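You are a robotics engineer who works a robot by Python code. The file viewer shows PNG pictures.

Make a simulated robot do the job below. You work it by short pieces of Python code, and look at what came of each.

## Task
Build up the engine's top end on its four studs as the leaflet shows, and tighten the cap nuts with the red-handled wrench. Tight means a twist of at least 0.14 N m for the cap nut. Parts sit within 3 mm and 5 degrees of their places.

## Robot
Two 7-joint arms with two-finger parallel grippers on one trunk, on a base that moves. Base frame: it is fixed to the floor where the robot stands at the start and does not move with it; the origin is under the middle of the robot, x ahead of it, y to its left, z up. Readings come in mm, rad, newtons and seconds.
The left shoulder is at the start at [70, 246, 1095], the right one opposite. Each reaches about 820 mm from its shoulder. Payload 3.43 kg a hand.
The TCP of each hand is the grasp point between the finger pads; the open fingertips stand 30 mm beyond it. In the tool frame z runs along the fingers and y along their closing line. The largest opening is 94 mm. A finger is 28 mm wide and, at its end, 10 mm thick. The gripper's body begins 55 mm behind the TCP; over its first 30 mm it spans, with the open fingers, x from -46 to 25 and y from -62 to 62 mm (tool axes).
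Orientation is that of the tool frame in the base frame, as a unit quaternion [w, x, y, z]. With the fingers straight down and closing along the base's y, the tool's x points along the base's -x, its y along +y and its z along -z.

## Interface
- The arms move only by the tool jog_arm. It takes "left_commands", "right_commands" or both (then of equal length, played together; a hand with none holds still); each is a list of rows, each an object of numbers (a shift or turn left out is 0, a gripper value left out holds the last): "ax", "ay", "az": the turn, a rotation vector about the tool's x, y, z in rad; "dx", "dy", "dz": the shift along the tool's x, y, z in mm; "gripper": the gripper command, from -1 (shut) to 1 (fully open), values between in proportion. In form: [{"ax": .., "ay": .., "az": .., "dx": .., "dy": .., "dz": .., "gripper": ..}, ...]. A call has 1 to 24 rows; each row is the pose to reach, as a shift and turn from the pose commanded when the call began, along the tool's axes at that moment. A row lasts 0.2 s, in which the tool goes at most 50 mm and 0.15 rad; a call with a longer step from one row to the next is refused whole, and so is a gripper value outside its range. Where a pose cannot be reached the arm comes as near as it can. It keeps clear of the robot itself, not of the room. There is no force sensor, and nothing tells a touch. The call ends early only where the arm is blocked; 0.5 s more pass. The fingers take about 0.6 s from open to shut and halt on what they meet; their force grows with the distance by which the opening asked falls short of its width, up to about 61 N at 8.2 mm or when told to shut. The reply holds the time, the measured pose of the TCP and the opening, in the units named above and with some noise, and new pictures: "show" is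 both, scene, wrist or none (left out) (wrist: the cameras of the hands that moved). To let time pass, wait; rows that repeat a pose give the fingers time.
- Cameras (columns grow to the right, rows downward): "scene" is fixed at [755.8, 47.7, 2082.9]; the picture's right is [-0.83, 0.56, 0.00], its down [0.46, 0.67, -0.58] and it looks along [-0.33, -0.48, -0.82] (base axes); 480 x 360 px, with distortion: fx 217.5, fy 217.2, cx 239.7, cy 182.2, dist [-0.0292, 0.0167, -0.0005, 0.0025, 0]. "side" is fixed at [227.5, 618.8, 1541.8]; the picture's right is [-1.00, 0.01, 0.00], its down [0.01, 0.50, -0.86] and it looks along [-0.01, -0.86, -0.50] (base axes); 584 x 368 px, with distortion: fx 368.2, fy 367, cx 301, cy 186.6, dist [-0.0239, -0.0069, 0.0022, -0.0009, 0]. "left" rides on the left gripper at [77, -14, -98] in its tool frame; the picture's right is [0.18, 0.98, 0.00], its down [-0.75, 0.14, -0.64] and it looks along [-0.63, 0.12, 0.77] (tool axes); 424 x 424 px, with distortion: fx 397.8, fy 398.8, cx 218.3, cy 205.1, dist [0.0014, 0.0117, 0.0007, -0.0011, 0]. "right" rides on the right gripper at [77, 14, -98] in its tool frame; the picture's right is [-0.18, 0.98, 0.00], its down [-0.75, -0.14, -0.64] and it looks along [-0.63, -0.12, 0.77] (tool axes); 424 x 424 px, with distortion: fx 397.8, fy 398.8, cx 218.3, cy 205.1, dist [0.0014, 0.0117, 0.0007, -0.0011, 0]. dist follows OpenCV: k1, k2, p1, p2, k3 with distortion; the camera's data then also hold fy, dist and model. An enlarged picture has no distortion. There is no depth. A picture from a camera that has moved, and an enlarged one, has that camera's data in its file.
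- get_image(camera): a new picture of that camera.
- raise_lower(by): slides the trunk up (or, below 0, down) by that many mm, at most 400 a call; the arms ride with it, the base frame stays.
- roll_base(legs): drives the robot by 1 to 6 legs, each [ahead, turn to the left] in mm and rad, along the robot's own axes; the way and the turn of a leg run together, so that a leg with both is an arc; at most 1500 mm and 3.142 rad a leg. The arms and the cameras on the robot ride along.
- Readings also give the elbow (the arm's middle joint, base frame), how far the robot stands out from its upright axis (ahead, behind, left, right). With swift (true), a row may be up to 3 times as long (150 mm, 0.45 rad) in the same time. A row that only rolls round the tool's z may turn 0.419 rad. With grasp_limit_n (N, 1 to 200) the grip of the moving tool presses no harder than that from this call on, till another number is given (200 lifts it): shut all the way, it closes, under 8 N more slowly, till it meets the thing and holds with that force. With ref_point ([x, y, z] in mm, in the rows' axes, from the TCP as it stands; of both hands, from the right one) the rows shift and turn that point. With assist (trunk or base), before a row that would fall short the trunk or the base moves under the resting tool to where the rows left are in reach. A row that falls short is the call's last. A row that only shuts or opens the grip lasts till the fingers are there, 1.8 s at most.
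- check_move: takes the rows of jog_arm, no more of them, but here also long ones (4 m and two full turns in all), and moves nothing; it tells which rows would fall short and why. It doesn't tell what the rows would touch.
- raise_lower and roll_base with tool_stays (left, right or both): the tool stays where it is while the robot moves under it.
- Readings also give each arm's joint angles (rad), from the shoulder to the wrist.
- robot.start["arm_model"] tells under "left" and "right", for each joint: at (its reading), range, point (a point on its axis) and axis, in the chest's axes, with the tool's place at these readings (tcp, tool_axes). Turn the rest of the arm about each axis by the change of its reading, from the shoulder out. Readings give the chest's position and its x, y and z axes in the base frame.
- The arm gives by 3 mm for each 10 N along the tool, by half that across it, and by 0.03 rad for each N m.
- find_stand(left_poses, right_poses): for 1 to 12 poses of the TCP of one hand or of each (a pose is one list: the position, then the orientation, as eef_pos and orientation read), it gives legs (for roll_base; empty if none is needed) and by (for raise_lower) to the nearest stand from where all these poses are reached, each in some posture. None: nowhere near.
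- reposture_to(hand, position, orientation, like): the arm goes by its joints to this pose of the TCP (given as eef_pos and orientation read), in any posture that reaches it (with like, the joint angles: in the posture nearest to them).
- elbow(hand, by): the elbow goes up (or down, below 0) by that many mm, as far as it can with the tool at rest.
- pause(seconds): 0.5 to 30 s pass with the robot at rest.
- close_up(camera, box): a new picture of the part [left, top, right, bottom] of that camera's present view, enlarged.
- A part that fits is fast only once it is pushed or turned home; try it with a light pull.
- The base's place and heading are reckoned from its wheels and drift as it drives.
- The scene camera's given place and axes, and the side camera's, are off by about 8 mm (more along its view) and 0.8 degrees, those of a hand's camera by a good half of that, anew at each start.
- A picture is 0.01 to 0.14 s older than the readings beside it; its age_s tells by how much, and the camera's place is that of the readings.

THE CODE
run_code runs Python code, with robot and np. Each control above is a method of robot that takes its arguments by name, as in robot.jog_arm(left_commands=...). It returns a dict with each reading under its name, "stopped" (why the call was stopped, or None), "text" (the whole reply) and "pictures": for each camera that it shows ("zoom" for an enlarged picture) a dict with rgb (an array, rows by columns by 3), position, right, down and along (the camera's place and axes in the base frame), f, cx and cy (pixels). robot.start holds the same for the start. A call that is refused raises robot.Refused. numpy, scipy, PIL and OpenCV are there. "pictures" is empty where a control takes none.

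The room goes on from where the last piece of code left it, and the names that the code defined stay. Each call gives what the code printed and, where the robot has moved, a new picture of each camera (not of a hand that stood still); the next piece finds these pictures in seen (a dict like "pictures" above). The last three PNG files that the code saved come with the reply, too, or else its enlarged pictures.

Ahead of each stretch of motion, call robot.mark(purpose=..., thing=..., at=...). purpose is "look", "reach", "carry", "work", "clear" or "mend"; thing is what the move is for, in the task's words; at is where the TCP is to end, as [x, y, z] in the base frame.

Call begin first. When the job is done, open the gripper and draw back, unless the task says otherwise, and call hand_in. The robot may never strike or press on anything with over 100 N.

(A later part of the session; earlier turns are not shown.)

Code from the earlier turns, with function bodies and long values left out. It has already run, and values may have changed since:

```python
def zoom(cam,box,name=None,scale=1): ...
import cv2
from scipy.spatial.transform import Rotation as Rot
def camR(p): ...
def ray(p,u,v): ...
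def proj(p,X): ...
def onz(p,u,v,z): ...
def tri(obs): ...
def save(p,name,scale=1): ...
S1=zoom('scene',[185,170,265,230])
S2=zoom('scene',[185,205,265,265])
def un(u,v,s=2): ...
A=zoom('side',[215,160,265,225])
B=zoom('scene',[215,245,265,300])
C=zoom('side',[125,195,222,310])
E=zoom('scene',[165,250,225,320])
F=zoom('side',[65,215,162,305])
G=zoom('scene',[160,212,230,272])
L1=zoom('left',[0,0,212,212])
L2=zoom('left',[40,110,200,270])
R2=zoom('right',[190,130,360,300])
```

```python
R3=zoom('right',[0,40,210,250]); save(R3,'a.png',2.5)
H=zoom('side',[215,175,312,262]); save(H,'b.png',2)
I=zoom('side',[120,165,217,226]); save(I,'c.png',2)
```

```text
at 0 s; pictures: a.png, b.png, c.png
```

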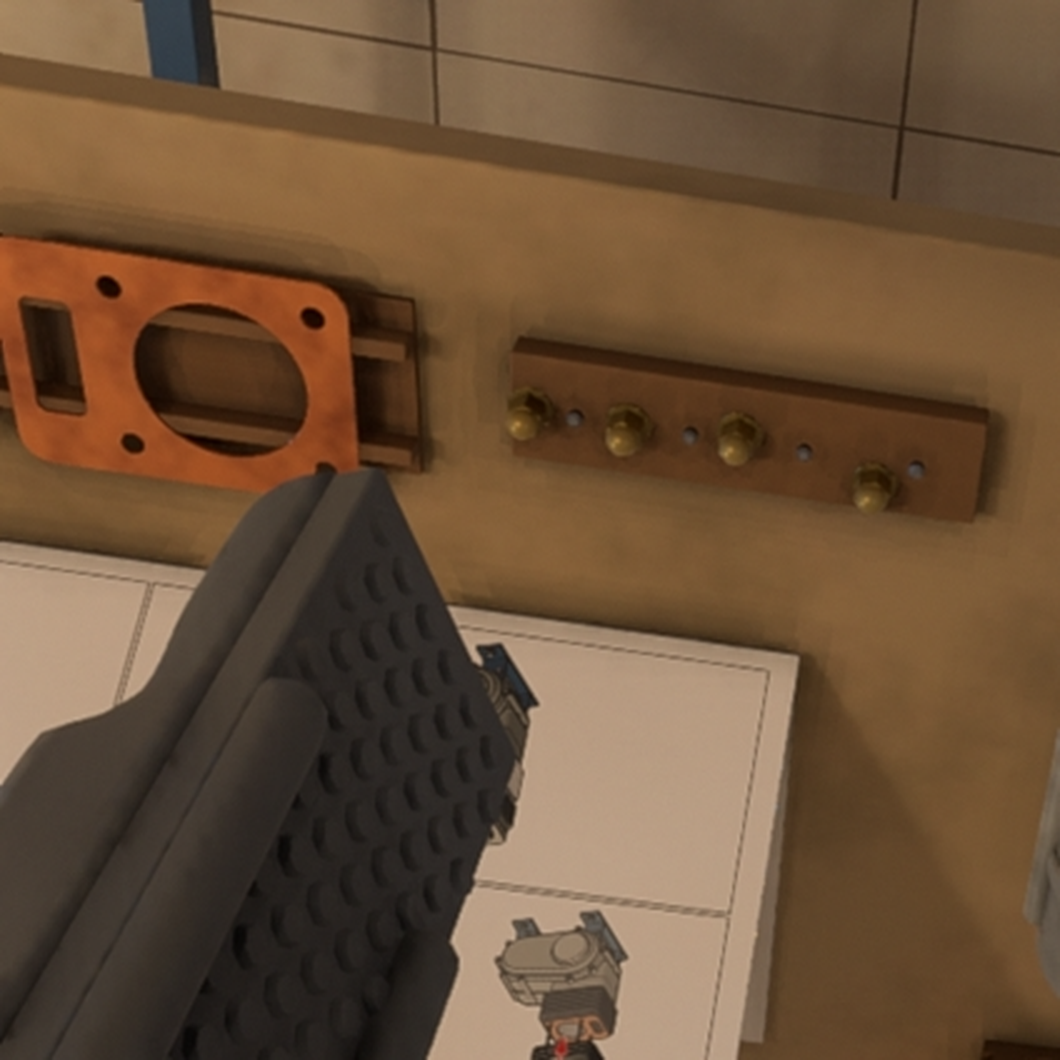

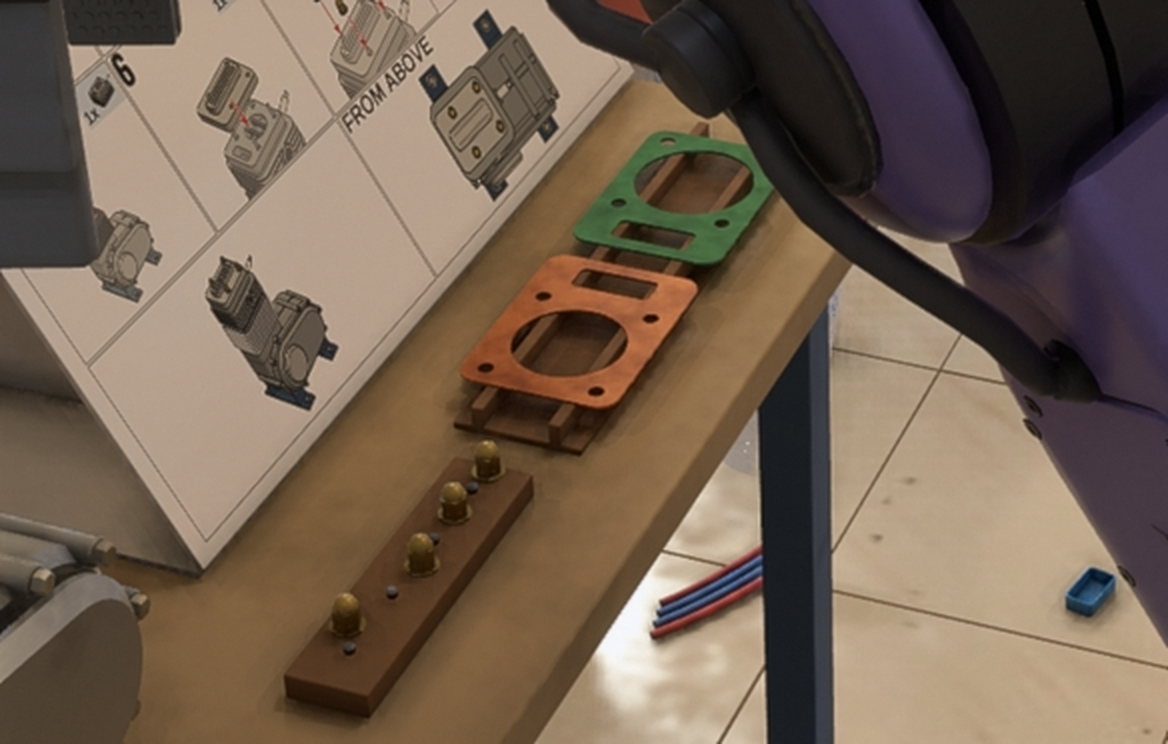

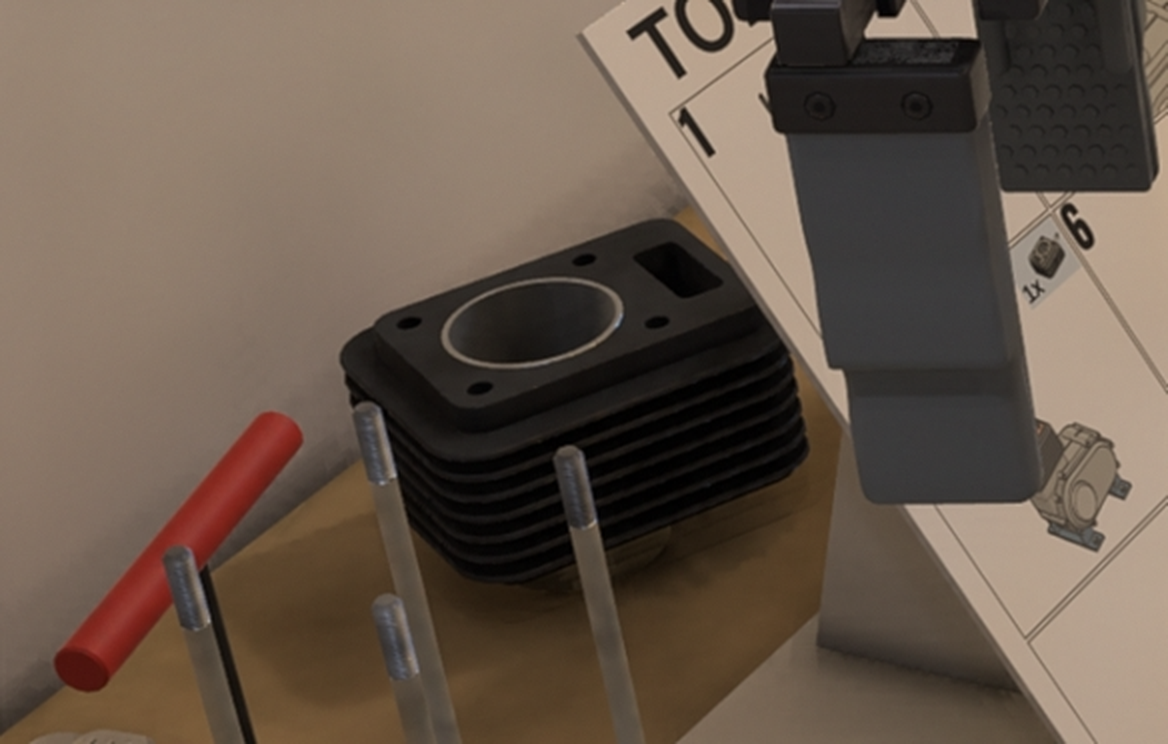

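```python
from scipy.optimize import least_squares
OBS=[]  # (camname, pic, name, u, v, sigma)
def add(cam,p,s,d,sig=0.6):
    for k,(u,v) in d.items(): OBS.append((cam,p,k,*un(u,v,s),sig))
add('scene',B,2,dict(t4=(402,250),t3=(538,212),t2=(442,413),t1=(582,373),b4=(405,350),b3=(528,318),b2=(440,498),b1=(567,461),fFR=(280,291),fFS=(346,591),k1=(632,491),k2=(608,377),k3=(544,160),k4=(521,93),k0=(641,555)))
add('side',C,2,dict(t4=(436,25),t3=(545,48),t2=(335,102),t1=(448,128),b2=(412,389),b1=(517,417),b3=(604,330),fNR=(824,488),fNS=(662,690),k0=(564,622),k1=(571,519),k2=(625,422),k3=(757,309),k4=(804,287)))
add('side',I,2,dict(t4=(367,408),t3=(568,452),t2=(178,553),t1=(388,601),c1=(408,322),c2=(480,388),c3=(657,322),c4=(584,259),TL=(583,34)))
add('scene',G,2,dict(c1=(266,285),c2=(362,307),c3=(402,204),c4=(309,182),TL=(594,237),BL=(927,358)))
add('left',L1,2.5,dict(fNS=(817,271),k0=(868,480),k1=(784,524),k2=(594,466),k3=(163,205),k4=(12,88)))
add('left',L2,2.5,dict(t1=(409,763),t2=(270,1005),b1=(606,157),h2=(339,624),h3=(494,758)))
add('right',R2,2.5,dict(fNR=(326,176),fNS=(795,243),b3=(612,692),b1=(846,722),b4=(556,838),k0=(930,450),k1=(901,548),k2=(750,574),k3=(355,483),k4=(207,425)))
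add('scene',E,2,dict(h1=(514,439),h2=(621,459),h3=(596,570),h4=(487,549),v1=(330,285),v2=(421,249),v3=(398,153),v4=(310,185),w1=(494,31),w2=(576,214)))
add('side',F,2,dict(h1=(488,365),h2=(553,442),h3=(398,519),h4=(336,437),v1=(553,216),v2=(663,235),v3=(751,149),v4=(642,132)))
add('side',I,2,dict(w1=(281,427),w2=(82,668)),1.5)
add('side',H,2,dict(o1=(485,368),o2=(596,391),o3=(651,318),o4=(543,296),g1=(618,203),g2=(722,223),g4=(668,140),p4=(349,648),p3=(392,592),p1=(473,487),BL=(203,572),n4=(346,602),n3=(420,541),n2=(453,490),n1=(487,449)))
add('scene',S1,2,dict(o1=(598,584),o2=(687,563),o3=(660,476),o4=(573,496),g1=(540,377),g2=(625,358),g3=(601,279),g4=(517,297),BR=(416,230),TR=(107,17)))
add('scene',S2,2,dict(p1=(686,276),p2=(703,334),p3=(720,394),p4=(738,457),BL=(572,441),TL=(236,322),n1=(680,250),n2=(693,297),n3=(714,353),n4=(718,432)))
add('right',R3,2.5,dict(o2=(312,318),o3=(108,286),o4=(132,442),p1=(574,418),p2=(690,436),p3=(804,453),p4=(916,470),BL=(799,656),n1=(523,425),n2=(622,440),n3=(735,449),n4=(871,496)))
add('side',A,2,dict(BR=(918,272)),3)
CAMS=['scene','side','left','right']
SIG={'scene':(8,0.014),'side':(8,0.014),'left':(3.5,0.007),'right':(3.5,0.007)}
CAL={c:np.zeros(6) for c in CAMS}
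def fix(p,cam,cal=None):
    c=(CAL[cam] if cal is None else cal)
    R0=camR(p).T
    # orthonormalise
    U,_,Vt=np.linalg.svd(R0);R0=U@Vt
    R=R0@Rot.from_rotvec(c[3:]).as_matrix()
    q=dict(p);q['position']=np.array(p['position'])+R0@c[:3];q['right'],q['down'],q['along']=R.T
    return q
def fproj(p,X):
    c=(np.atleast_2d(X)-p['position'])@camR(p).T
    if p.get('dist') is not None: return proj(p,X)
    return np.stack([p['cx']+p['f']*c[:,0]/c[:,2],p['cy']+p['f']*c[:,1]/c[:,2]],1)
PT={}
def BA(extra=None,verbose=True):
    names=sorted({o[2] for o in OBS})
    names=[n for n in names if len({tuple(np.round(o[1]['position']/10)) for o in OBS if o[2]==n})>=2]
    X0=[tri([(fix(o[1],o[0]),o[3],o[4]) for o in OBS if o[2]==n])[0] for n in names]
    idx={n:i for i,n in enumerate(names)}
    groups={}
    for o in OBS:
        if o[2] in idx: groups.setdefault(id(o[1]),[]).append(o)
    def res(x):
        cal={c:x[6*i:6*i+6] for i,c in enumerate(CAMS)};X=x[24:].reshape(-1,3);r=[]
        for g in groups.values():
            q=fix(g[0][1],g[0][0],cal[g[0][0]])
            uv=fproj(q,X[[idx[o[2]] for o in g]])
            r.append(((uv-np.array([[o[3],o[4]] for o in g]))/np.array([[o[5]] for o in g])).ravel())
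        for c in CAMS: r.append(cal[c][:3]/SIG[c][0]);r.append(cal[c][3:]/SIG[c][1])
        if extra: r.append(np.array(extra({n:X[i] for n,i in idx.items()})))
        return np.concatenate(r)
    x0=np.concatenate([CAL[c] for c in CAMS]+X0)
    s=least_squares(res,x0,loss='soft_l1',f_scale=2,x_scale='jac')
    for i,c in enumerate(CAMS): CAL[c]=s.x[6*i:6*i+6].copy()
    X=s.x[24:].reshape(-1,3)
    for n,i in idx.items(): PT[n]=X[i].copy()
    r=res(s.x);k=0
    for g in groups.values():
        for o in g:
            if np.hypot(*r[k:k+2])>3: print('big',o[0],o[2],r[k:k+2].round(1))
            k+=2
    print('rms',np.sqrt(np.mean(r[:k]**2)))
    for c in CAMS: print(c,CAL[c][:3].round(1),np.degrees(CAL[c][3:]).round(2))
    if verbose:
        for n in names: print(n,PT[n].round(1))
def level(P):
    r=[]
    for grp in (['t1','t2','t3','t4'],['b1','b2','b3','b4'],['o1','o2','o3','o4','g1','g2','g4'],['h1','h2','h3','h4'],['v1','v2','v3','v4'],['c1','c2','c3','c4'],['p1','p2','p3','p4'],['fNR','fNS']):
        z=np.array([P[n][2] for n in grp if n in P]); r+=list((z-z.mean())/0.3)
    for i in '1234':
        if 't'+i in P and 'b'+i in P: r+=list((P['t'+i][:2]-P['b'+i][:2])/0.4)
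    return r
np.set_printoptions(suppress=True,precision=3,linewidth=150)
BA(level)
```

```text
big scene b3 [-1.  -3.1]
rms 0.6615271275178437
scene [-1.  -0.8 -3.9] [0.5  1.15 0.18]
side [-1.5  0.1  4.4] [-0.31  0.09 -0.29]
left [-1.4 -1.1  0.5] [-0.14  0.04 -0.36]
right [ 1.9 -0.  -1.1] [ 0.22 -0.27 -0.24]
BL [ 493.3 -371.6  738.6]
BR [ 345.2 -764.2  739.7]
TL [ 635.  -423.3  998.1]
b1 [ 576.7 -117.   885.1]
b2 [ 625.9 -134.5  885.2]
b3 [ 557.1 -171.2  885.1]
b4 [ 605.9 -188.9  885.1]
c1 [ 766.9 -575.   817.1]
c2 [ 731.8 -535.9  817.1]
c3 [ 688.7 -574.9  817. ]
c4 [ 723.3 -614.1  817. ]
fNR [ 492.1 -225.   744. ]
fNS [ 536.9 -102.1  743.9]
g1 [ 343.9 -625.7  750.2]
g2 [ 294.6 -607.8  750.3]
g4 [ 323.7 -681.3  750.3]
h1 [ 814.9 -227.3  788.8]
h2 [ 773.3 -186.3  789. ]
h3 [ 810.  -149.2  788.9]
h4 [ 851.5 -189.9  788.8]
k0 [561.3 -80.  808.3]
k1 [555.9 -96.3 849.3]
k2 [ 541.4 -135.3  866.8]
k3 [ 508.4 -224.7  853.3]
k4 [ 496.4 -258.   838.5]
n1 [ 384.6 -424.   758.3]
n2 [ 395.2 -396.5  758.3]
n3 [ 404.4 -363.6  758.3]
n4 [ 428.4 -327.   757.7]
o1 [ 392.4 -493.6  750.2]
o2 [ 343.4 -476.1  750.3]
o3 [ 323.2 -530.8  750.3]
o4 [ 372.2 -548.8  750.2]
p1 [ 389.4 -411.8  748.6]
p2 [ 401.8 -378.6  748.6]
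p3 [ 413.9 -345.5  748.5]
p4 [ 426.1 -312.4  748.5]
t1 [ 576.9 -116.7 1029.5]
t2 [ 625.6 -134.7 1029.2]
t3 [ 557.  -171.4 1029.5]
t4 [ 605.7 -189.1 1029.4]
v1 [ 864.2 -367.7  744.5]
v2 [ 813.3 -355.   744.6]
v3 [ 799.2 -411.5  744.6]
v4 [ 850.3 -424.1  744.6]
w1 [ 722.4 -386.3  898.5]
w2 [ 733.2 -278.7  896.8]
at 0 s; pictures: none, as the robot has not moved
```

```python
def frame(names):
    P=np.array([PT[n] for n in names]);return P
def ortho(p,cam,c,ang,z,half=(80,70),res=6,grid=10):
    # u along ang (image right), v to the left of it (image up)
    q=fix(p,cam);u=np.array([np.cos(ang),np.sin(ang),0]);v=np.array([-np.sin(ang),np.cos(ang),0])
    us=np.arange(-half[0]*res,half[0]*res+1)/res;vs=-np.arange(-half[1]*res,half[1]*res+1)/res
    U,V=np.meshgrid(us,vs);X=np.array([c[0],c[1],z])+U[...,None]*u+V[...,None]*v
    uv=fproj(q,X.reshape(-1,3)).reshape(*U.shape,2).astype(np.float32)
    im=cv2.remap(p['rgb'],uv[...,0],uv[...,1],cv2.INTER_CUBIC).copy()
    if grid:
        ov=im.copy()
        for a in range(-(half[0]//grid)*grid,half[0]+1,grid):
            x=int((a+half[0])*res);cv2.line(ov,(x,0),(x,im.shape[0]),(0,255,255),1);cv2.putText(im,str(a),(x+2,12),0,0.4,(255,255,0),1);cv2.putText(ov,str(a),(x+2,12),0,0.4,(255,255,0),1)
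        for a in range(-(half[1]//grid)*grid,half[1]+1,grid):
            y=int((half[1]-a)*res);cv2.line(ov,(0,y),(im.shape[1],y),(0,255,255),1);cv2.putText(im,str(a),(2,y-2),0,0.4,(255,255,0),1);cv2.putText(ov,str(a),(2,y-2),0,0.4,(255,255,0),1)
        im=cv2.addWeighted(im,0.75,ov,0.25,0)
    return im
def part(slot,other):
    a=np.mean([PT[n] for n in slot],0);b=np.mean([PT[n] for n in other],0);d=a-b
    return (a+b)/2,np.arctan2(d[1],d[0]),np.linalg.norm(d),np.linalg.norm(PT[slot[0]]-PT[slot[1]])
PARTS=dict(eng=part(['b1','b2'],['b3','b4']),tips=part(['t1','t2'],['t3','t4']),org=part(['o3','o4'],['o1','o2']),bar=part(['c3','c4'],['c1','c2']),head=part(['h2','h3'],['h1','h4']),cov=part(['v3','v4'],['v1','v2']))
PT['g3']=PT['g2']+PT['g4']-PT['g1']
PARTS['grn']=part(['g1','g2'],['g3','g4'])
for k,v in PARTS.items(): print(k,v[0].round(1),np.degrees(v[1]).round(1),v[2].round(1),v[3].round(1))
def op(k,p,cam,**kw):
    c,a=PARTS[k][:2];return ortho(p,cam,c,a,kw.pop('z',c[2]),**kw)
save(np.hstack([op('grn',S1,'scene',res=5),op('org',S1,'scene',res=5)]),'a.png')
save(np.hstack([op('bar',G,'scene',res=5),op('head',E,'scene',res=5)]),'b.png')
save(np.hstack([op('cov',E,'scene',res=5),op('eng',B,'scene',res=5)]),'c.png')
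```

```text
eng [ 591.4 -152.9  885.1] 69.9 57.8 52.2
tips [ 591.3 -153.  1029.4] 69.9 58.1 52.0
org [ 357.8 -512.3  750.3] -110.1 58.5 52.2
bar [ 727.7 -575.   817.1] -138.0 58.3 52.3
head [ 812.4 -188.2  788.9] 135.5 58.3 52.2
cov [ 831.8 -389.6  744.6] -104.0 58.2 52.7
grn [ 309.2 -644.6  750.3] 70.0 59.2 52.4
at 0 s; pictures: a.png, b.png, c.png
```

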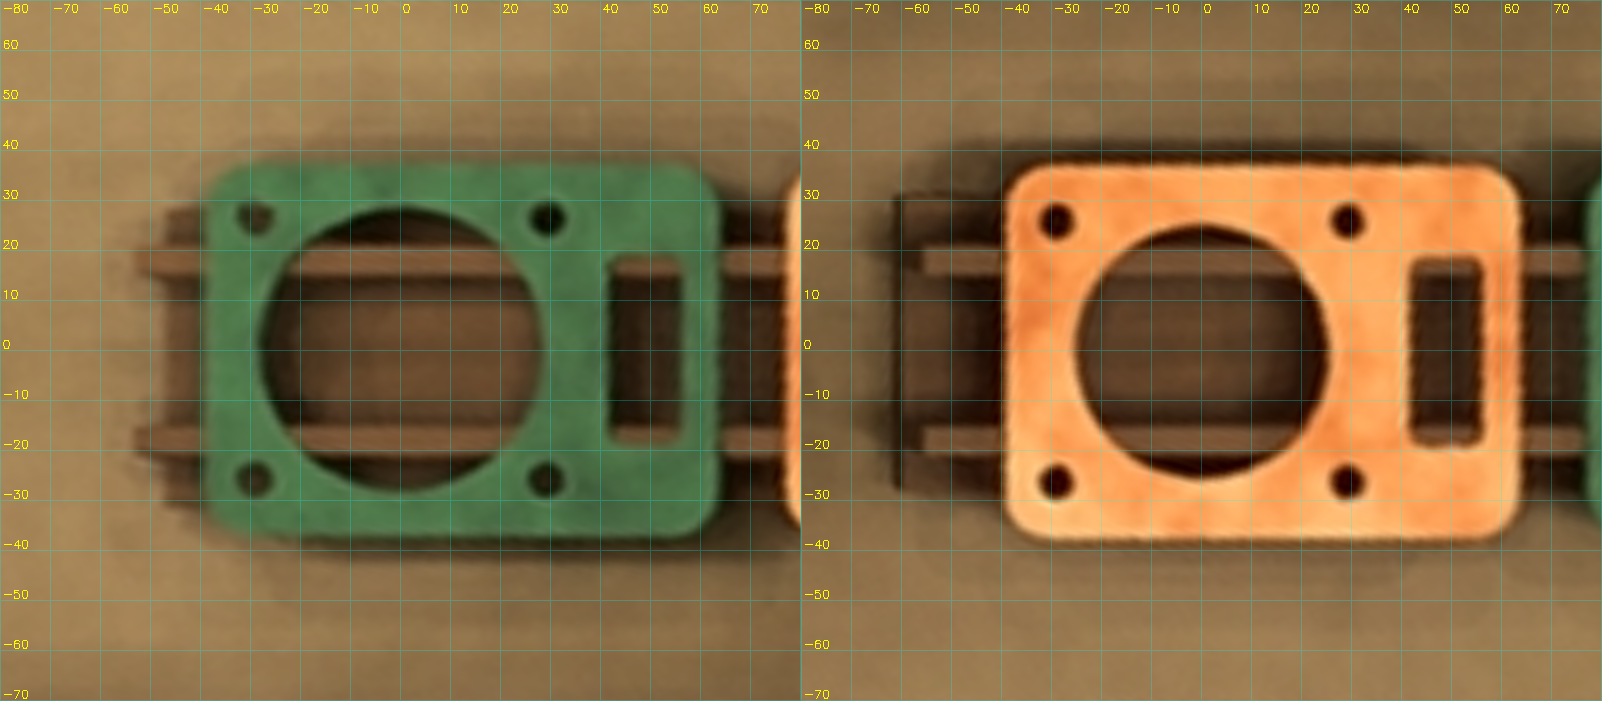

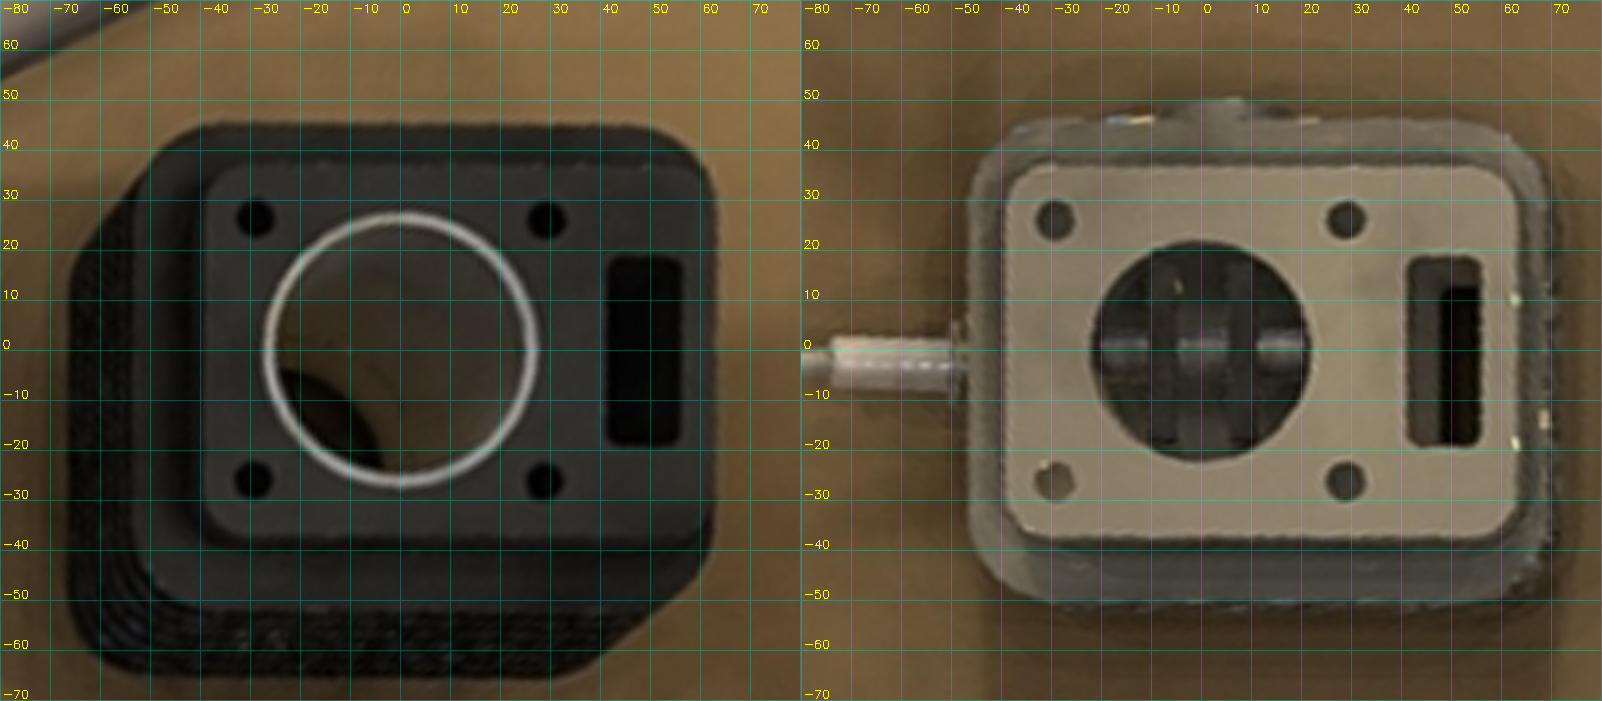

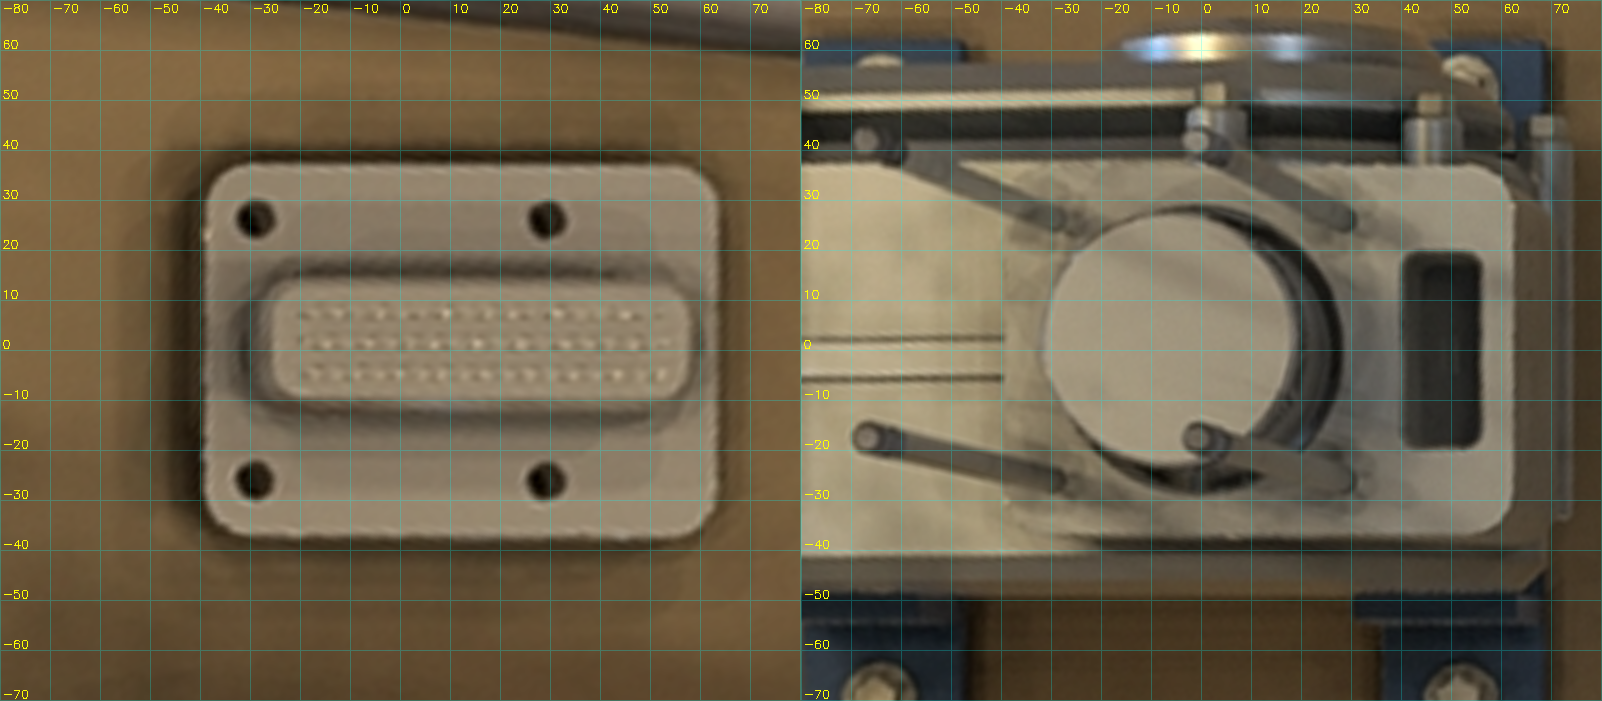

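```python
J=zoom('side',[0,180,330,368]); save(J,'a.png',2)
K=zoom('scene',[140,180,380,360]); save(K,'b.png',2.5)
M=zoom('side',[300,150,584,368]); save(M,'c.png',2)
```

```text
at 0 s; pictures: a.png, b.png, c.png
```

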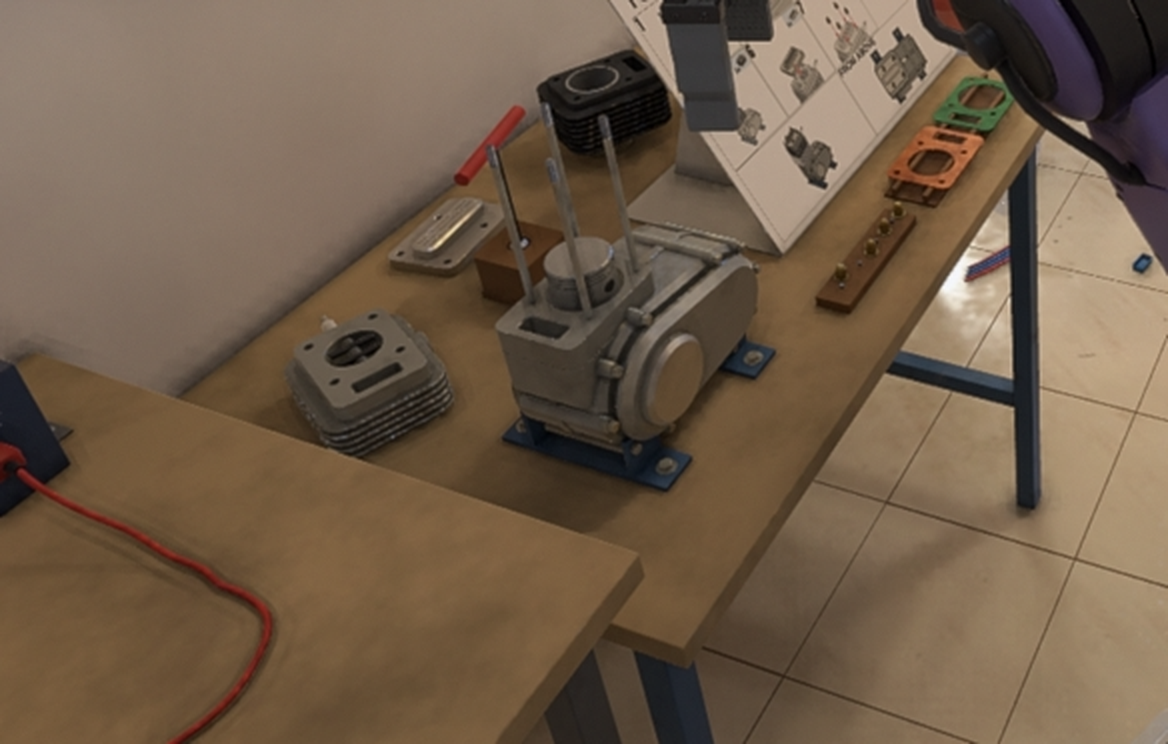

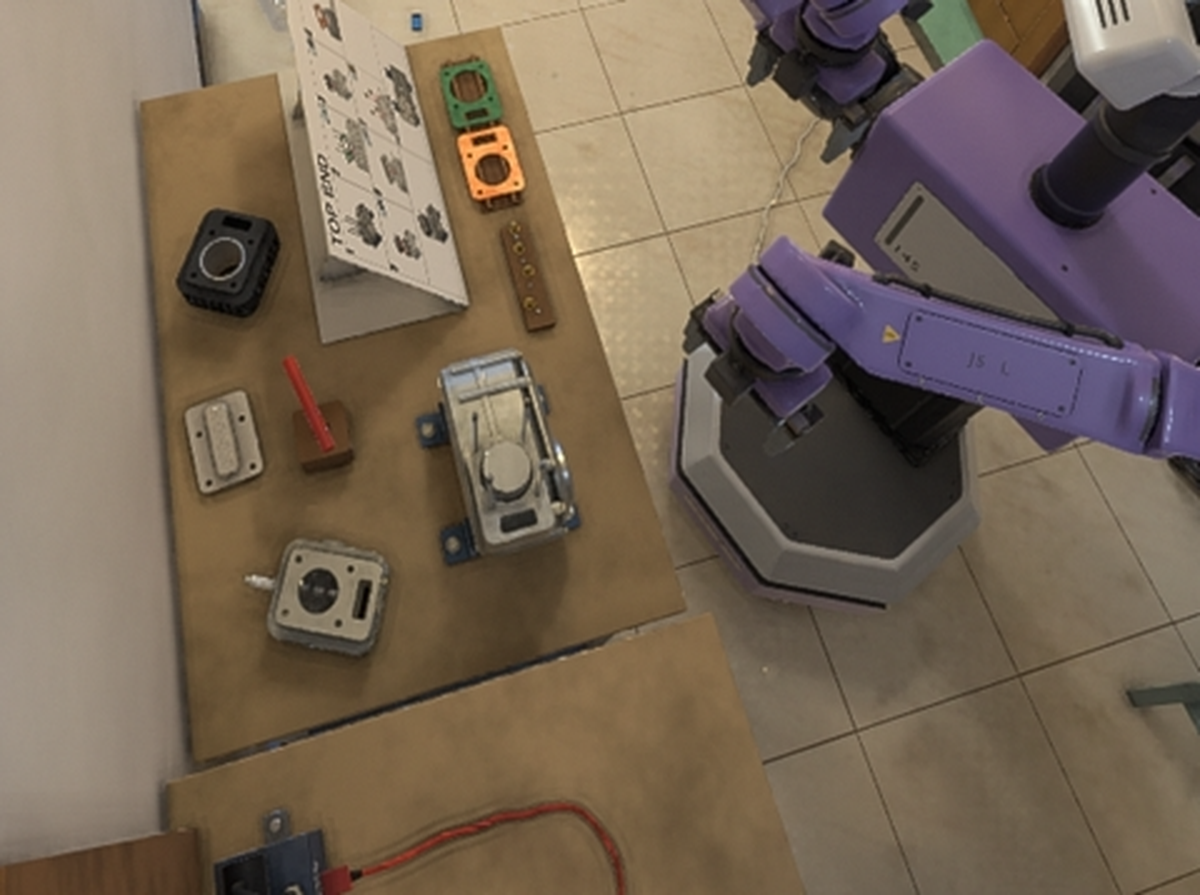

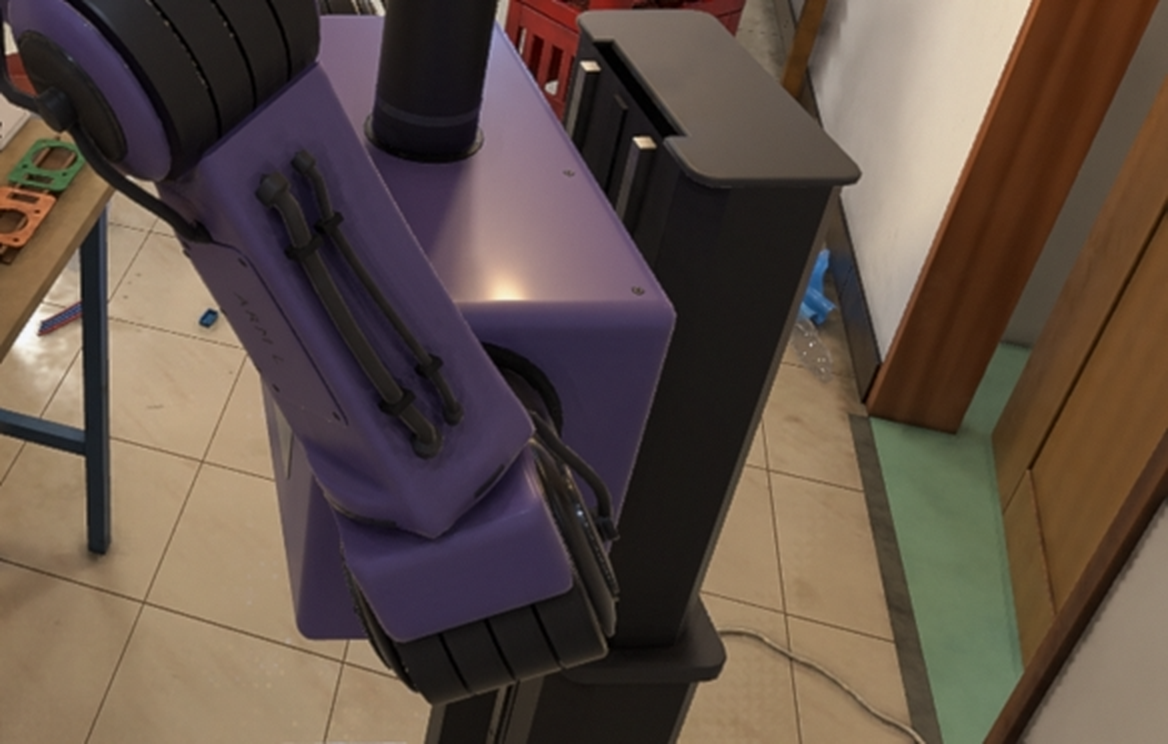

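```python
AN=np.radians(-20.0);nv=np.array([np.cos(AN),np.sin(AN),0]);tv=np.array([-np.sin(AN),np.cos(AN),0]);zv=np.array([0,0,1.])
def nt(X): X=np.array(X);return np.array([X@nv,X@tv,X[2]])
def xy(n,t,z): return n*nv+t*tv+z*zv
Kf=fix(K,'scene');Jf=fix(J,'side');Mf=fix(M,'side')
X,e=tri([(Kf,*un(686,610,2.5)),(Jf,*un(686,648))]);print('front-left',nt(X),e)
X,e=tri([(Kf,*un(711,613,2.5)),(Jf,*un(638,553))]);print('table2 front',nt(X),e)
X,e=tri([(Kf,*un(167,783,2.5)),(Jf,*un(40,354))]);print('table2 back',nt(X),e)
for nme,uv in dict(fr=(499,28),br=(141,101),bl=(194,763),lb=(322,344),lb2=(276,74)).items(): print(nme,nt(onz(Kf,*un(*uv,2.5),735)))
print('wall foot',nt(onz(Kf,*un(202,85,2.5),0)))
print('leg R',nt(onz(Jf,*un(1028,505),0)))
print('leg L',nt(onz(Jf,*un(660,665),690)),nt(onz(Jf,*un(685,744),600)))
X,e=tri([(Kf,*un(824,213,2.5)),(Mf,*un(262,380))]);print('chest',X,e)
for uv in [(885,607),(745,590),(675,490),(685,362),(975,520)]: print('base',onz(Kf,*un(*uv,2.5),150))
AM=robot.start['arm_model']
def fk(h,q,allpts=False):
    m=AM[h];R=np.eye(3);p=np.zeros(3);pts=[];ax=[]
    for i in range(7):
        a=np.array(m['axis'][i]);a=a/np.linalg.norm(a);c=np.array(m['point'][i])
        pts.append(R@c+p);ax.append(R@a)
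        Ri=Rot.from_rotvec(a*(q[i]-m['at'][i])).as_matrix()
        p=R@(c-Ri@c)+p;R=R@Ri
    T=R@np.array(m['tcp'])+p;RT=R@np.array(m['tool_axes']).T
    return (T,RT,np.array(pts),np.array(ax)) if allpts else (T,RT)
for h in ('left','right'):
    T,RT,pts,ax=fk(h,np.zeros(7),True);print(h,T,'\n',RT,'\n',pts,'\n',ax)
```

```text
front-left [439.31  216.096 730.809] [1.4549605113933668, 1.4549605113933999]
table2 front [439.821 234.543 854.183] [0.1818401404768252, 0.18184014047689792]
table2 back [984.657 230.829 847.877] [0.8005013770378473, 0.8005013770375935]
fr [ 438.119 -599.648  735.   ]
br [ 980.347 -605.955  735.   ]
bl [983.149 215.209 735.   ]
lb [ 783.511 -182.604  735.   ]
lb2 [ 782.755 -602.725  735.   ]
wall foot [  997.948 -1109.144     0.   ]
leg R [ 484.595 -558.363    0.   ]
leg L [470.483 210.545 690.   ] [463.212 212.886 600.   ]
chest [  92.928 -174.878  836.542] [20.51064937789124, 20.51064937789129]
base [107.428 236.831 150.   ]
base [275.517  89.316 150.   ]
base [270.205 -90.637 150.   ]
base [ 113.926 -245.486  150.   ]
base [-112.734  234.711  150.   ]
left [  70.086  246.13  -814.128] 
 [[-1. -0.  0.]
 [-0.  1. -0.]
 [-0. -0. -1.]] 
 [[  69.9    177.2      0.   ]
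 [  69.906  246.4     -0.026]
 [  69.898  246.385  -86.96 ]
 [  40.361  246.337 -289.637]
 [  69.968  246.305 -396.686]
 [  70.053  246.217 -624.128]
 [  70.028  246.179 -679.128]] 
 [[ 0.    -1.     0.   ]
 [ 1.     0.     0.   ]
 [-0.     0.     1.   ]
 [-0.     1.    -0.   ]
 [-0.     0.     1.   ]
 [ 0.    -0.866  0.5  ]
 [-0.     0.     1.   ]]
right [  69.999 -246.303 -813.902] 
 [[-1.  0. -0.]
 [ 0.  1. -0.]
 [ 0. -0. -1.]] 
 [[  69.9   -176.9      0.1  ]
 [  69.895 -246.1      0.127]
 [  69.916 -246.109  -86.761]
 [  40.237 -246.21  -289.436]
 [  69.87  -246.138 -396.43 ]
 [  69.923 -246.107 -623.902]
 [  69.978 -246.208 -678.902]] 
 [[ 0.    -1.     0.   ]
 [-1.    -0.     0.   ]
 [-0.    -0.    -1.   ]
 [-0.     1.    -0.   ]
 [-0.    -0.    -1.   ]
 [-0.    -0.866 -0.5  ]
 [-0.    -0.    -1.   ]]
at 0 s; pictures: none, as the robot has not moved
```

```python
for i in range(4):
    r=robot.get_image(camera='left');p=r['pictures']['left']
    print(r.keys() if i==0 else '',r.get('left_eef_pos'),r.get('left_orientation'),p['position'],p['along'],p['right'])
print(L1['position'],L1['along'],L2['position'],L2['along'])
def rod(a,t):
    Kx=np.array([[0,-a[2],a[1]],[a[2],0,-a[0]],[-a[1],a[0],0]]);return np.eye(3)+np.sin(t)*Kx+(1-np.cos(t))*Kx@Kx
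AMn={h:dict(axis=[np.array(a)/np.linalg.norm(a) for a in AM[h]['axis']],point=np.array(AM[h]['point']),at=np.array(AM[h]['at']),tcp=np.array(AM[h]['tcp']),R=np.array(AM[h]['tool_axes']).T,rng=np.array(AM[h]['range'])) for h in AM}
def fk(h,q,allpts=False):
    m=AMn[h];R=np.eye(3);p=np.zeros(3);pts=[];ax=[]
    for i in range(7):
        a=m['axis'][i];c=m['point'][i]
        pts.append(R@c+p);ax.append(R@a)
        Ri=rod(a,q[i]-m['at'][i]);p=R@(c-Ri@c)+p;R=R@Ri
    T=R@m['tcp']+p;RT=R@m['R']
    return (T,RT,np.array(pts),np.array(ax)) if allpts else (T,RT)
def logR(R): return cv2.Rodrigues(np.ascontiguousarray(R))[0].ravel()
def ik(h,T,R,q0,iters=80,center=0.05):
    rng=AMn[h]['rng'];q=np.array(q0,float);mid=rng.mean(1);hw=(rng[:,1]-rng[:,0])/2
    for it in range(iters):
        t,r,pts,ax=fk(h,q,True)
        e=np.concatenate([(T-t)/300,logR(R@r.T)])
        if np.linalg.norm(e)<2e-4 and it>=iters//4: break
        Jm=np.vstack([np.cross(ax,t-pts).T/300,ax.T])
        Ji=Jm.T@np.linalg.inv(Jm@Jm.T+1e-3*np.eye(6))
        g=-((q-mid)/hw)**5/hw
        dq=Ji@e+(center*10*(np.eye(7)-np.linalg.pinv(Jm)@Jm)@g if it<iters*0.7 else 0)
        dq*=min(1,0.4/np.abs(dq).max())
        q=np.clip(q+dq,rng[:,0],rng[:,1])
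    t,r=fk(h,q);err=np.linalg.norm(np.concatenate([(T-t)/300,logR(R@r.T)]))
    return q,err,np.minimum(q-rng[:,0],rng[:,1]-q).min()
def Rtool(yaw,tilt=0):
    # yaw: direction of tool x in base frame (deg); tilt>0: fingers lean toward tool's +x (horizontal) direction
    a=np.radians(yaw);x=np.array([np.cos(a),np.sin(a),0]);z=np.array([0,0,-1.]);y=np.cross(z,x)
    return np.array([x,y,z]).T@rod(np.array([0,1.,0]),np.radians(tilt))
print(Rtool(-110,40))
```

```text
dict_keys(['stopped', 'text', 'taken', 'pictures']) None None [ 343.8  -63.2 1266.1] [ 0.631  0.117 -0.767] [-0.184  0.983 -0.001]
 None None [ 343.8  -63.2 1266.1] [ 0.631  0.117 -0.767] [-0.184  0.983 -0.001]
 None None [ 343.8  -63.2 1266.1] [ 0.631  0.117 -0.767] [-0.184  0.983 -0.001]
 None None [ 343.8  -63.2 1266.1] [ 0.631  0.117 -0.767] [-0.184  0.983 -0.001]
[ 343.8  -63.2 1266.1] [ 0.631  0.117 -0.767] [ 343.8  -63.2 1266.1] [ 0.631  0.117 -0.767]
[[-0.262 -0.94  -0.22 ]
 [-0.72   0.342 -0.604]
 [ 0.643  0.    -0.766]]
at 0 s; pictures: none, as the robot has not moved
```

```python
def uv_(a): return np.array([np.cos(a),np.sin(a),0]),np.array([-np.sin(a),np.cos(a),0])
def pp(k,u,v,z):
    c,a=PARTS[k][:2];U,V=uv_(a);X=c+u*U+v*V;X[2]=z;return X
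def ang(k): return np.degrees(PARTS[k][1])
def tochest(T,R,st):
    n,t,hd,z=st;B_=rod(zv,np.radians(hd));o=xy(n,t,z);return B_.T@(T-o),B_.T@R,B_,o
def segd(P,Q,fn,N=8): return min(fn(P+(Q-P)*s) for s in np.linspace(0,1,N))
def d_env(X):
    n,t,z=nt(X)
    a=np.array([588,735.]);b=np.array([742,999.]);p=np.array([n,z]);s=np.clip((p-a)@(b-a)/((b-a)@(b-a)),0,1)
    d1=np.hypot(np.linalg.norm(p-a-s*(b-a)),max(0,t+180,-602-t))
    d2=np.linalg.norm([max(0,438-n),max(0,z-735),max(0,t-216,-602-t)])
    d3=np.linalg.norm([max(0,438-n),max(0,z-853),max(0,232-t)])
    d4=np.linalg.norm([max(0,abs(n-608)-30),max(0,abs(t-59)-35),max(0,z-1031)])
    return min(d1,d2,d3,d4,995-n)
rs=np.random.RandomState(0)
def best(h,T,R,st,N=8,seeds=()):
    Tc,Rc,B_,o=tochest(T,R,st);out=[]
    rng=AMn[h]['rng']
    for i in range(N):
        q0=seeds[i] if i<len(seeds) else rs.uniform(rng[:,0]*0.8,rng[:,1]*0.8)
        q,e,m=ik(h,Tc,Rc,q0,60)
        if e<2e-3:
            pts=fk(h,q,True)[2]@B_.T+o
            c=min(segd(pts[1],pts[3],d_env)-60,segd(pts[3],pts[5],d_env)-50)
            out.append((m,c,q,nt(pts[3])))
    out.sort(key=lambda a:-min(a[0],0.5)-min(a[1],40)/100)
    return out
WR=(PT['w1']+PT['w2'])/2;wa=np.degrees(np.arctan2(*(PT['w2']-PT['w1'])[[1,0]]));print(WR,wa)
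POS={
 'gpick':(pp('grn',53,0,772),Rtool(-110,45)),
 'ghigh':(pp('eng',53,0,1070),Rtool(-110,45)),
 'glow':(pp('eng',53,0,917),Rtool(-110,45)),
 'bpick':(pp('bar',10,0,840),Rtool(ang('bar'))),
 'bhigh':(pp('eng',10,0,1150),Rtool(70)),
 'hpick':(pp('head',10,0,812),Rtool(ang('head'))),
 'hpick2':(pp('head',10,0,812),Rtool(ang('head')+180)),
 'cpick':(pp('cov',10,0,776),Rtool(ang('cov'))),
 'cpick2':(pp('cov',10,0,776),Rtool(ang('cov')+180)),
 'opick':(pp('org',10,0,775),Rtool(-110)),
 'npick':(PT['n1']+[0,0,20],Rtool(160)),
 'wpick':(WR+[0,0,15],Rtool(wa)),
 'whigh':(pp('eng',29,-26,1230),Rtool(160)),
}
import time;t0=time.time()
for st in [(290,-170,-20,1150)]:
  for k,(T,R) in POS.items():
    for h in ('left','right'):
        o=best(h,T,R,st,8)
        print(k,h,[(round(a[0],2),round(a[1]),a[2].round(2),a[3].round()) for a in o[:1]])
print(time.time()-t0)
```

```text
[ 727.8   -332.5    897.632] 84.30043064014252
gpick left [(np.float64(0.31), 36, array([ 0.43, -0.09,  1.67,  1.58,  0.18,  1.07, -0.35]), array([482.,  22., 892.]))]
gpick right [(np.float64(0.19), 103, array([1.37, 0.71, 0.78, 2.33, 0.13, 2.31, 2.59]), array([ 585., -589., 1083.]))]
ghigh left [(np.float64(0.19), 180, array([ 1.08,  1.96,  2.17,  2.32, -0.16, -1.5 ,  2.29]), array([ 290.,  353., 1206.]))]
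ghigh right []
glow left [(np.float64(0.23), 103, array([ 0.7 ,  1.87,  2.  ,  2.28, -0.47, -1.06,  1.84]), array([ 332.,  361., 1203.]))]
glow right []
bpick left []
bpick right [(np.float64(0.39), 62, array([ 1.99, -0.01,  0.34,  1.25, -0.18, -0.94, -0.38]), array([ 636., -404., 1241.]))]
bhigh left [(np.float64(0.22), 179, array([ 2.03,  1.25,  1.78,  2.3 , -0.03, -2.5 ,  0.58]), array([ 464.,  342., 1208.]))]
bhigh right []
hpick left [(np.float64(0.94), 63, array([ 1.37,  0.91,  1.42,  1.58, -1.26, -1.51,  0.71]), array([ 556.,  287., 1106.]))]
hpick right []
hpick2 left [(np.float64(0.73), 58, array([ 1.06,  0.9 ,  1.83,  1.58,  0.73,  1.72, -0.29]), array([ 541.,  285., 1058.]))]
hpick2 right []
cpick left [(np.float64(0.37), 22, array([ 1.51, -0.03,  0.78,  0.67,  1.86,  1.25, -1.26]), array([ 647.,   47., 1112.]))]
cpick right []
cpick2 left [(np.float64(0.47), -18, array([1.32, 0.07, 1.37, 0.67, 1.16, 1.48, 1.87]), array([ 641.,   68., 1073.]))]
cpick2 right []
opick left [(np.float64(0.1), 43, array([ 0.51, -0.3 ,  1.69,  1.46, -0.31,  2.24, -0.81]), array([495., -37., 918.]))]
opick right []
npick left [(np.float64(0.25), 20, array([ 1.48, -0.15,  1.08,  1.89,  0.93,  1.37, -1.41]), array([ 640.,    7., 1109.]))]
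npick right [(np.float64(0.09), 107, array([ 1.31,  0.67,  1.04,  2.43, -1.79, -1.56,  2.37]), array([ 591., -575., 1072.]))]
wpick left [(np.float64(0.6), 116, array([2.21, 0.23, 0.61, 1.68, 2.03, 1.02, 2.4 ]), array([ 604.,  125., 1302.]))]
wpick right [(np.float64(0.31), 53, array([ 1.38, -0.09,  1.68,  1.1 ,  0.71,  1.95, -1.28]), array([ 641., -361., 1100.]))]
whigh left [(np.float64(0.33), 188, array([-0.49,  2.03, -1.91,  2.02,  0.15, -2.53,  1.97]), array([ 441.,  324., 1280.]))]
whigh right []
3.2879505157470703
at 0 s; pictures: none, as the robot has not moved
```

```python
RNG=AMn['left']['rng']
def wrap(a): return (a+np.pi)%(2*np.pi)-np.pi
def Rv(a,t):
    t=np.asarray(t);Kx=np.array([[0,-a[2],a[1]],[a[2],0,-a[0]],[-a[1],a[0],0]])
    return np.eye(3)+np.sin(t)[...,None,None]*Kx+(1-np.cos(t))[...,None,None]*(Kx@Kx)
R0T=np.diag([-1.,1,-1]);E0=np.array([-29.6,0,-289.6]);F0=np.array([29.6,0,-334.5])
def ika(h,T,R,NS=72):
    s=1 if h=='left' else -1;S=np.array([70,246.2*s,0]);W=T-190*R[:,2];d=W-S;L=np.linalg.norm(d)
    a,b=np.linalg.norm(E0),np.linalg.norm(F0);c=(L*L-a*a-b*b)/(2*a*b)
    if abs(c)>1: return np.zeros((0,7)),np.zeros((0,3)),W
    off=np.arccos(E0@F0/a/b);q4=np.arccos(c)+off
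    R4=rod(np.array([0,1.,0]),q4);w=E0+R4@F0
    wn=w/np.linalg.norm(w);dn=d/L;ax=np.cross(wn,dn);Ra=rod(ax/np.linalg.norm(ax),np.arctan2(np.linalg.norm(ax),wn@dn))
    Rs=Rv(dn,np.linspace(0,2*np.pi,NS,endpoint=False))@Ra
    e=Rot.from_matrix(Rs).as_euler('YXZ');e2=np.stack([e[:,0]+np.pi,np.pi-e[:,1],e[:,2]+np.pi],1)
    Rw=np.swapaxes(Rs@R4,1,2)@(R@R0T.T)
    a6=np.array([0,-0.8660254,0.5*s]);cz=Rw[:,2,2];c6=(cz-0.25)/0.75;ok=c6>=-1
    Q=[];EL=[]
    for ee in (e,e2):
        for sg in (1,-1):
            q6=sg*np.arccos(np.clip(c6,-1,1));R6=Rv(a6,q6);z6=R6[:,:,2];zt=Rw[:,:,2]
            t5=np.arctan2(zt[:,1],zt[:,0])-np.arctan2(z6[:,1],z6[:,0])
            R7=np.swapaxes(Rv(zv,t5)@R6,1,2)@Rw;t7=np.arctan2(R7[:,1,0],R7[:,0,0])
            q=wrap(np.stack([-ee[:,0],s*ee[:,1],s*ee[:,2],np.full(NS,q4),s*t5,q6,s*t7],1))
            Q.append(q[ok]);EL.append((S+Rs@E0)[ok])
    return np.vstack(Q),np.vstack(EL),W
def marg(Q,upto=7): return np.minimum(Q-RNG[:,0],RNG[:,1]-Q)[...,:upto].min(-1)
for h in ('left','right'):
    q=np.array(robot.start[h+'_joint angles']);T,R=fk(h,q);Q,EL,W=ika(h,T,R,720);i=np.abs(Q-q).sum(1).argmin();print(q,Q[i])
def d_envv(X):
    n=X@nv;t=X@tv;z=X[...,2]
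    a=np.array([588,735.]);b=np.array([742,999.]);p=np.stack([n,z],-1);s=np.clip((p-a)@(b-a)/((b-a)@(b-a)),0,1)
    m0=lambda x:np.maximum(0,x)
    d1=np.hypot(np.linalg.norm(p-a-s[...,None]*(b-a),axis=-1),np.maximum(m0(t+180),-602-t))
    d2=np.sqrt(m0(438-n)**2+m0(z-735)**2+np.maximum(m0(t-216),-602-t)**2)
    d3=np.sqrt(m0(438-n)**2+m0(z-853)**2+m0(232-t)**2)
    d4=np.sqrt(m0(abs(n-608)-30)**2+m0(abs(t-59)-35)**2+m0(z-1031)**2)
    return np.minimum.reduce([d1,d2,d3,d4,995-n])
def sols(h,T,R,st,NS=72):
    Tc,Rc,B_,o=tochest(T,R,st);Q,EL,W=ika(h,Tc,Rc,NS)
    if len(Q)==0: return Q,np.zeros(0),np.zeros(0),EL
    EL=EL@B_.T+o;W=B_@W+o;S=B_@np.array([70,246.2*(1 if h=='left' else -1),0])+o
    s=np.linspace(0,1,7)[:,None,None]
    c=np.minimum((d_envv(S+(EL-S)*s)-60).min(0),(d_envv(EL+(W-EL)*s)-50).min(0))
    return Q,marg(Q),c,EL
def score(h,T,R,st):
    Q,m,c,EL=sols(h,T,R,st,48)
    if len(Q)==0: return -1
    return np.minimum(np.minimum(m,0.6),c/100).max()
keys=list(POS)
print(' '*22,' '.join('%7s'%k for k in keys))
for st in [(290,-170,-20),(290,-170,0),(290,-170,-40),(250,-120,-20),(250,-120,0),(300,-220,-20),(300,-250,-35),(220,-60,-20),(260,-140,10)]:
    for h in ('left','right'):
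        print('%-17s %-5s'%(st,h),' '.join('%7.2f'%max(score(h,*POS[k],st+(z,)) for z in (1095,1170,1250)) for k in keys))
```

```text
[ 2.688 -0.03   0.956  1.326  0.232 -1.843  1.511] [ 2.686 -0.028  0.959  1.327  0.229 -1.844  1.513]
[ 2.754  1.126  1.538  2.224  1.574  2.651 -2.896] [ 2.752  1.125  1.54   2.223  1.574  2.651 -2.895]
                         gpick   ghigh    glow   bpick   bhigh   hpick  hpick2   cpick  cpick2   opick   npick   wpick   whigh
(290, -170, -20)  left     0.31    0.24    0.40   -1.00    0.35    0.60    0.60    0.29    0.29    0.12    0.47    0.60    0.44
(290, -170, -20)  right    0.52   -1.00   -1.00    0.59   -0.04   -1.00   -1.00   -1.00   -1.00    0.27    0.36    0.32   -0.17
(290, -170, 0)    left     0.08    0.51    0.60   -1.00    0.60    0.40    0.40   -1.00   -1.00   -0.14    0.24    0.42    0.57
(290, -170, 0)    right    0.39   -1.00   -1.00    0.60    0.41    0.11    0.11    0.29    0.29    0.15    0.21    0.60    0.34
(290, -170, -40)  left     0.44    0.13    0.30    0.60   -0.04    0.60    0.60    0.29    0.29    0.37    0.55    0.56    0.04
(290, -170, -40)  right    0.60   -1.00   -1.00    0.07   -0.49   -1.00   -1.00   -1.00   -1.00    0.46    0.56   -1.00   -1.00
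(250, -120, -20)  left     0.14    0.28    0.44   -1.00    0.49    0.60    0.60   -1.00   -1.00   -0.08    0.30    0.60    0.51
(250, -120, -20)  right    0.55   -1.00   -1.00    0.52    0.15   -1.00   -1.00   -1.00   -1.00    0.33    0.37    0.42    0.03
(250, -120, 0)    left    -0.17    0.59    0.60   -1.00    0.60    0.23    0.23   -1.00   -1.00   -0.43    0.01    0.13    0.60
(250, -120, 0)    right    0.40   -0.22   -0.23    0.60    0.60    0.31    0.31    0.29    0.29    0.20    0.20    0.60    0.53
(300, -220, -20)  left     0.48    0.33    0.48    0.16    0.21    0.60    0.60    0.29    0.29    0.29    0.60    0.60    0.24
(300, -220, -20)  right    0.57   -1.00   -1.00    0.56   -0.26   -1.00   -1.00   -1.00   -1.00    0.29    0.44    0.13   -1.00
(300, -250, -35)  left     0.58    0.34    0.49    0.60    0.04    0.60    0.60    0.29    0.29    0.52    0.46    0.54    0.13
(300, -250, -35)  right    0.55   -1.00   -1.00    0.11   -1.00   -1.00   -1.00   -1.00   -1.00    0.47    0.60   -1.00   -1.00
(220, -60, -20)   left    -0.11    0.33    0.48   -1.00    0.60    0.60    0.60   -1.00   -1.00   -0.40    0.08    0.51    0.57
(220, -60, -20)   right    0.60   -1.00   -1.00    0.41    0.36   -1.00   -1.00   -1.00   -1.00    0.42    0.39    0.55    0.25
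(260, -140, 10)   left    -0.19    0.60    0.60   -1.00    0.60   -1.00   -1.00   -1.00   -1.00   -0.44   -0.02   -0.20    0.60
(260, -140, 10)   right    0.36    0.02    0.02    0.60    0.60    0.55    0.55    0.29    0.29    0.16    0.14    0.60    0.60
at 0 s; pictures: none, as the robot has not moved
```

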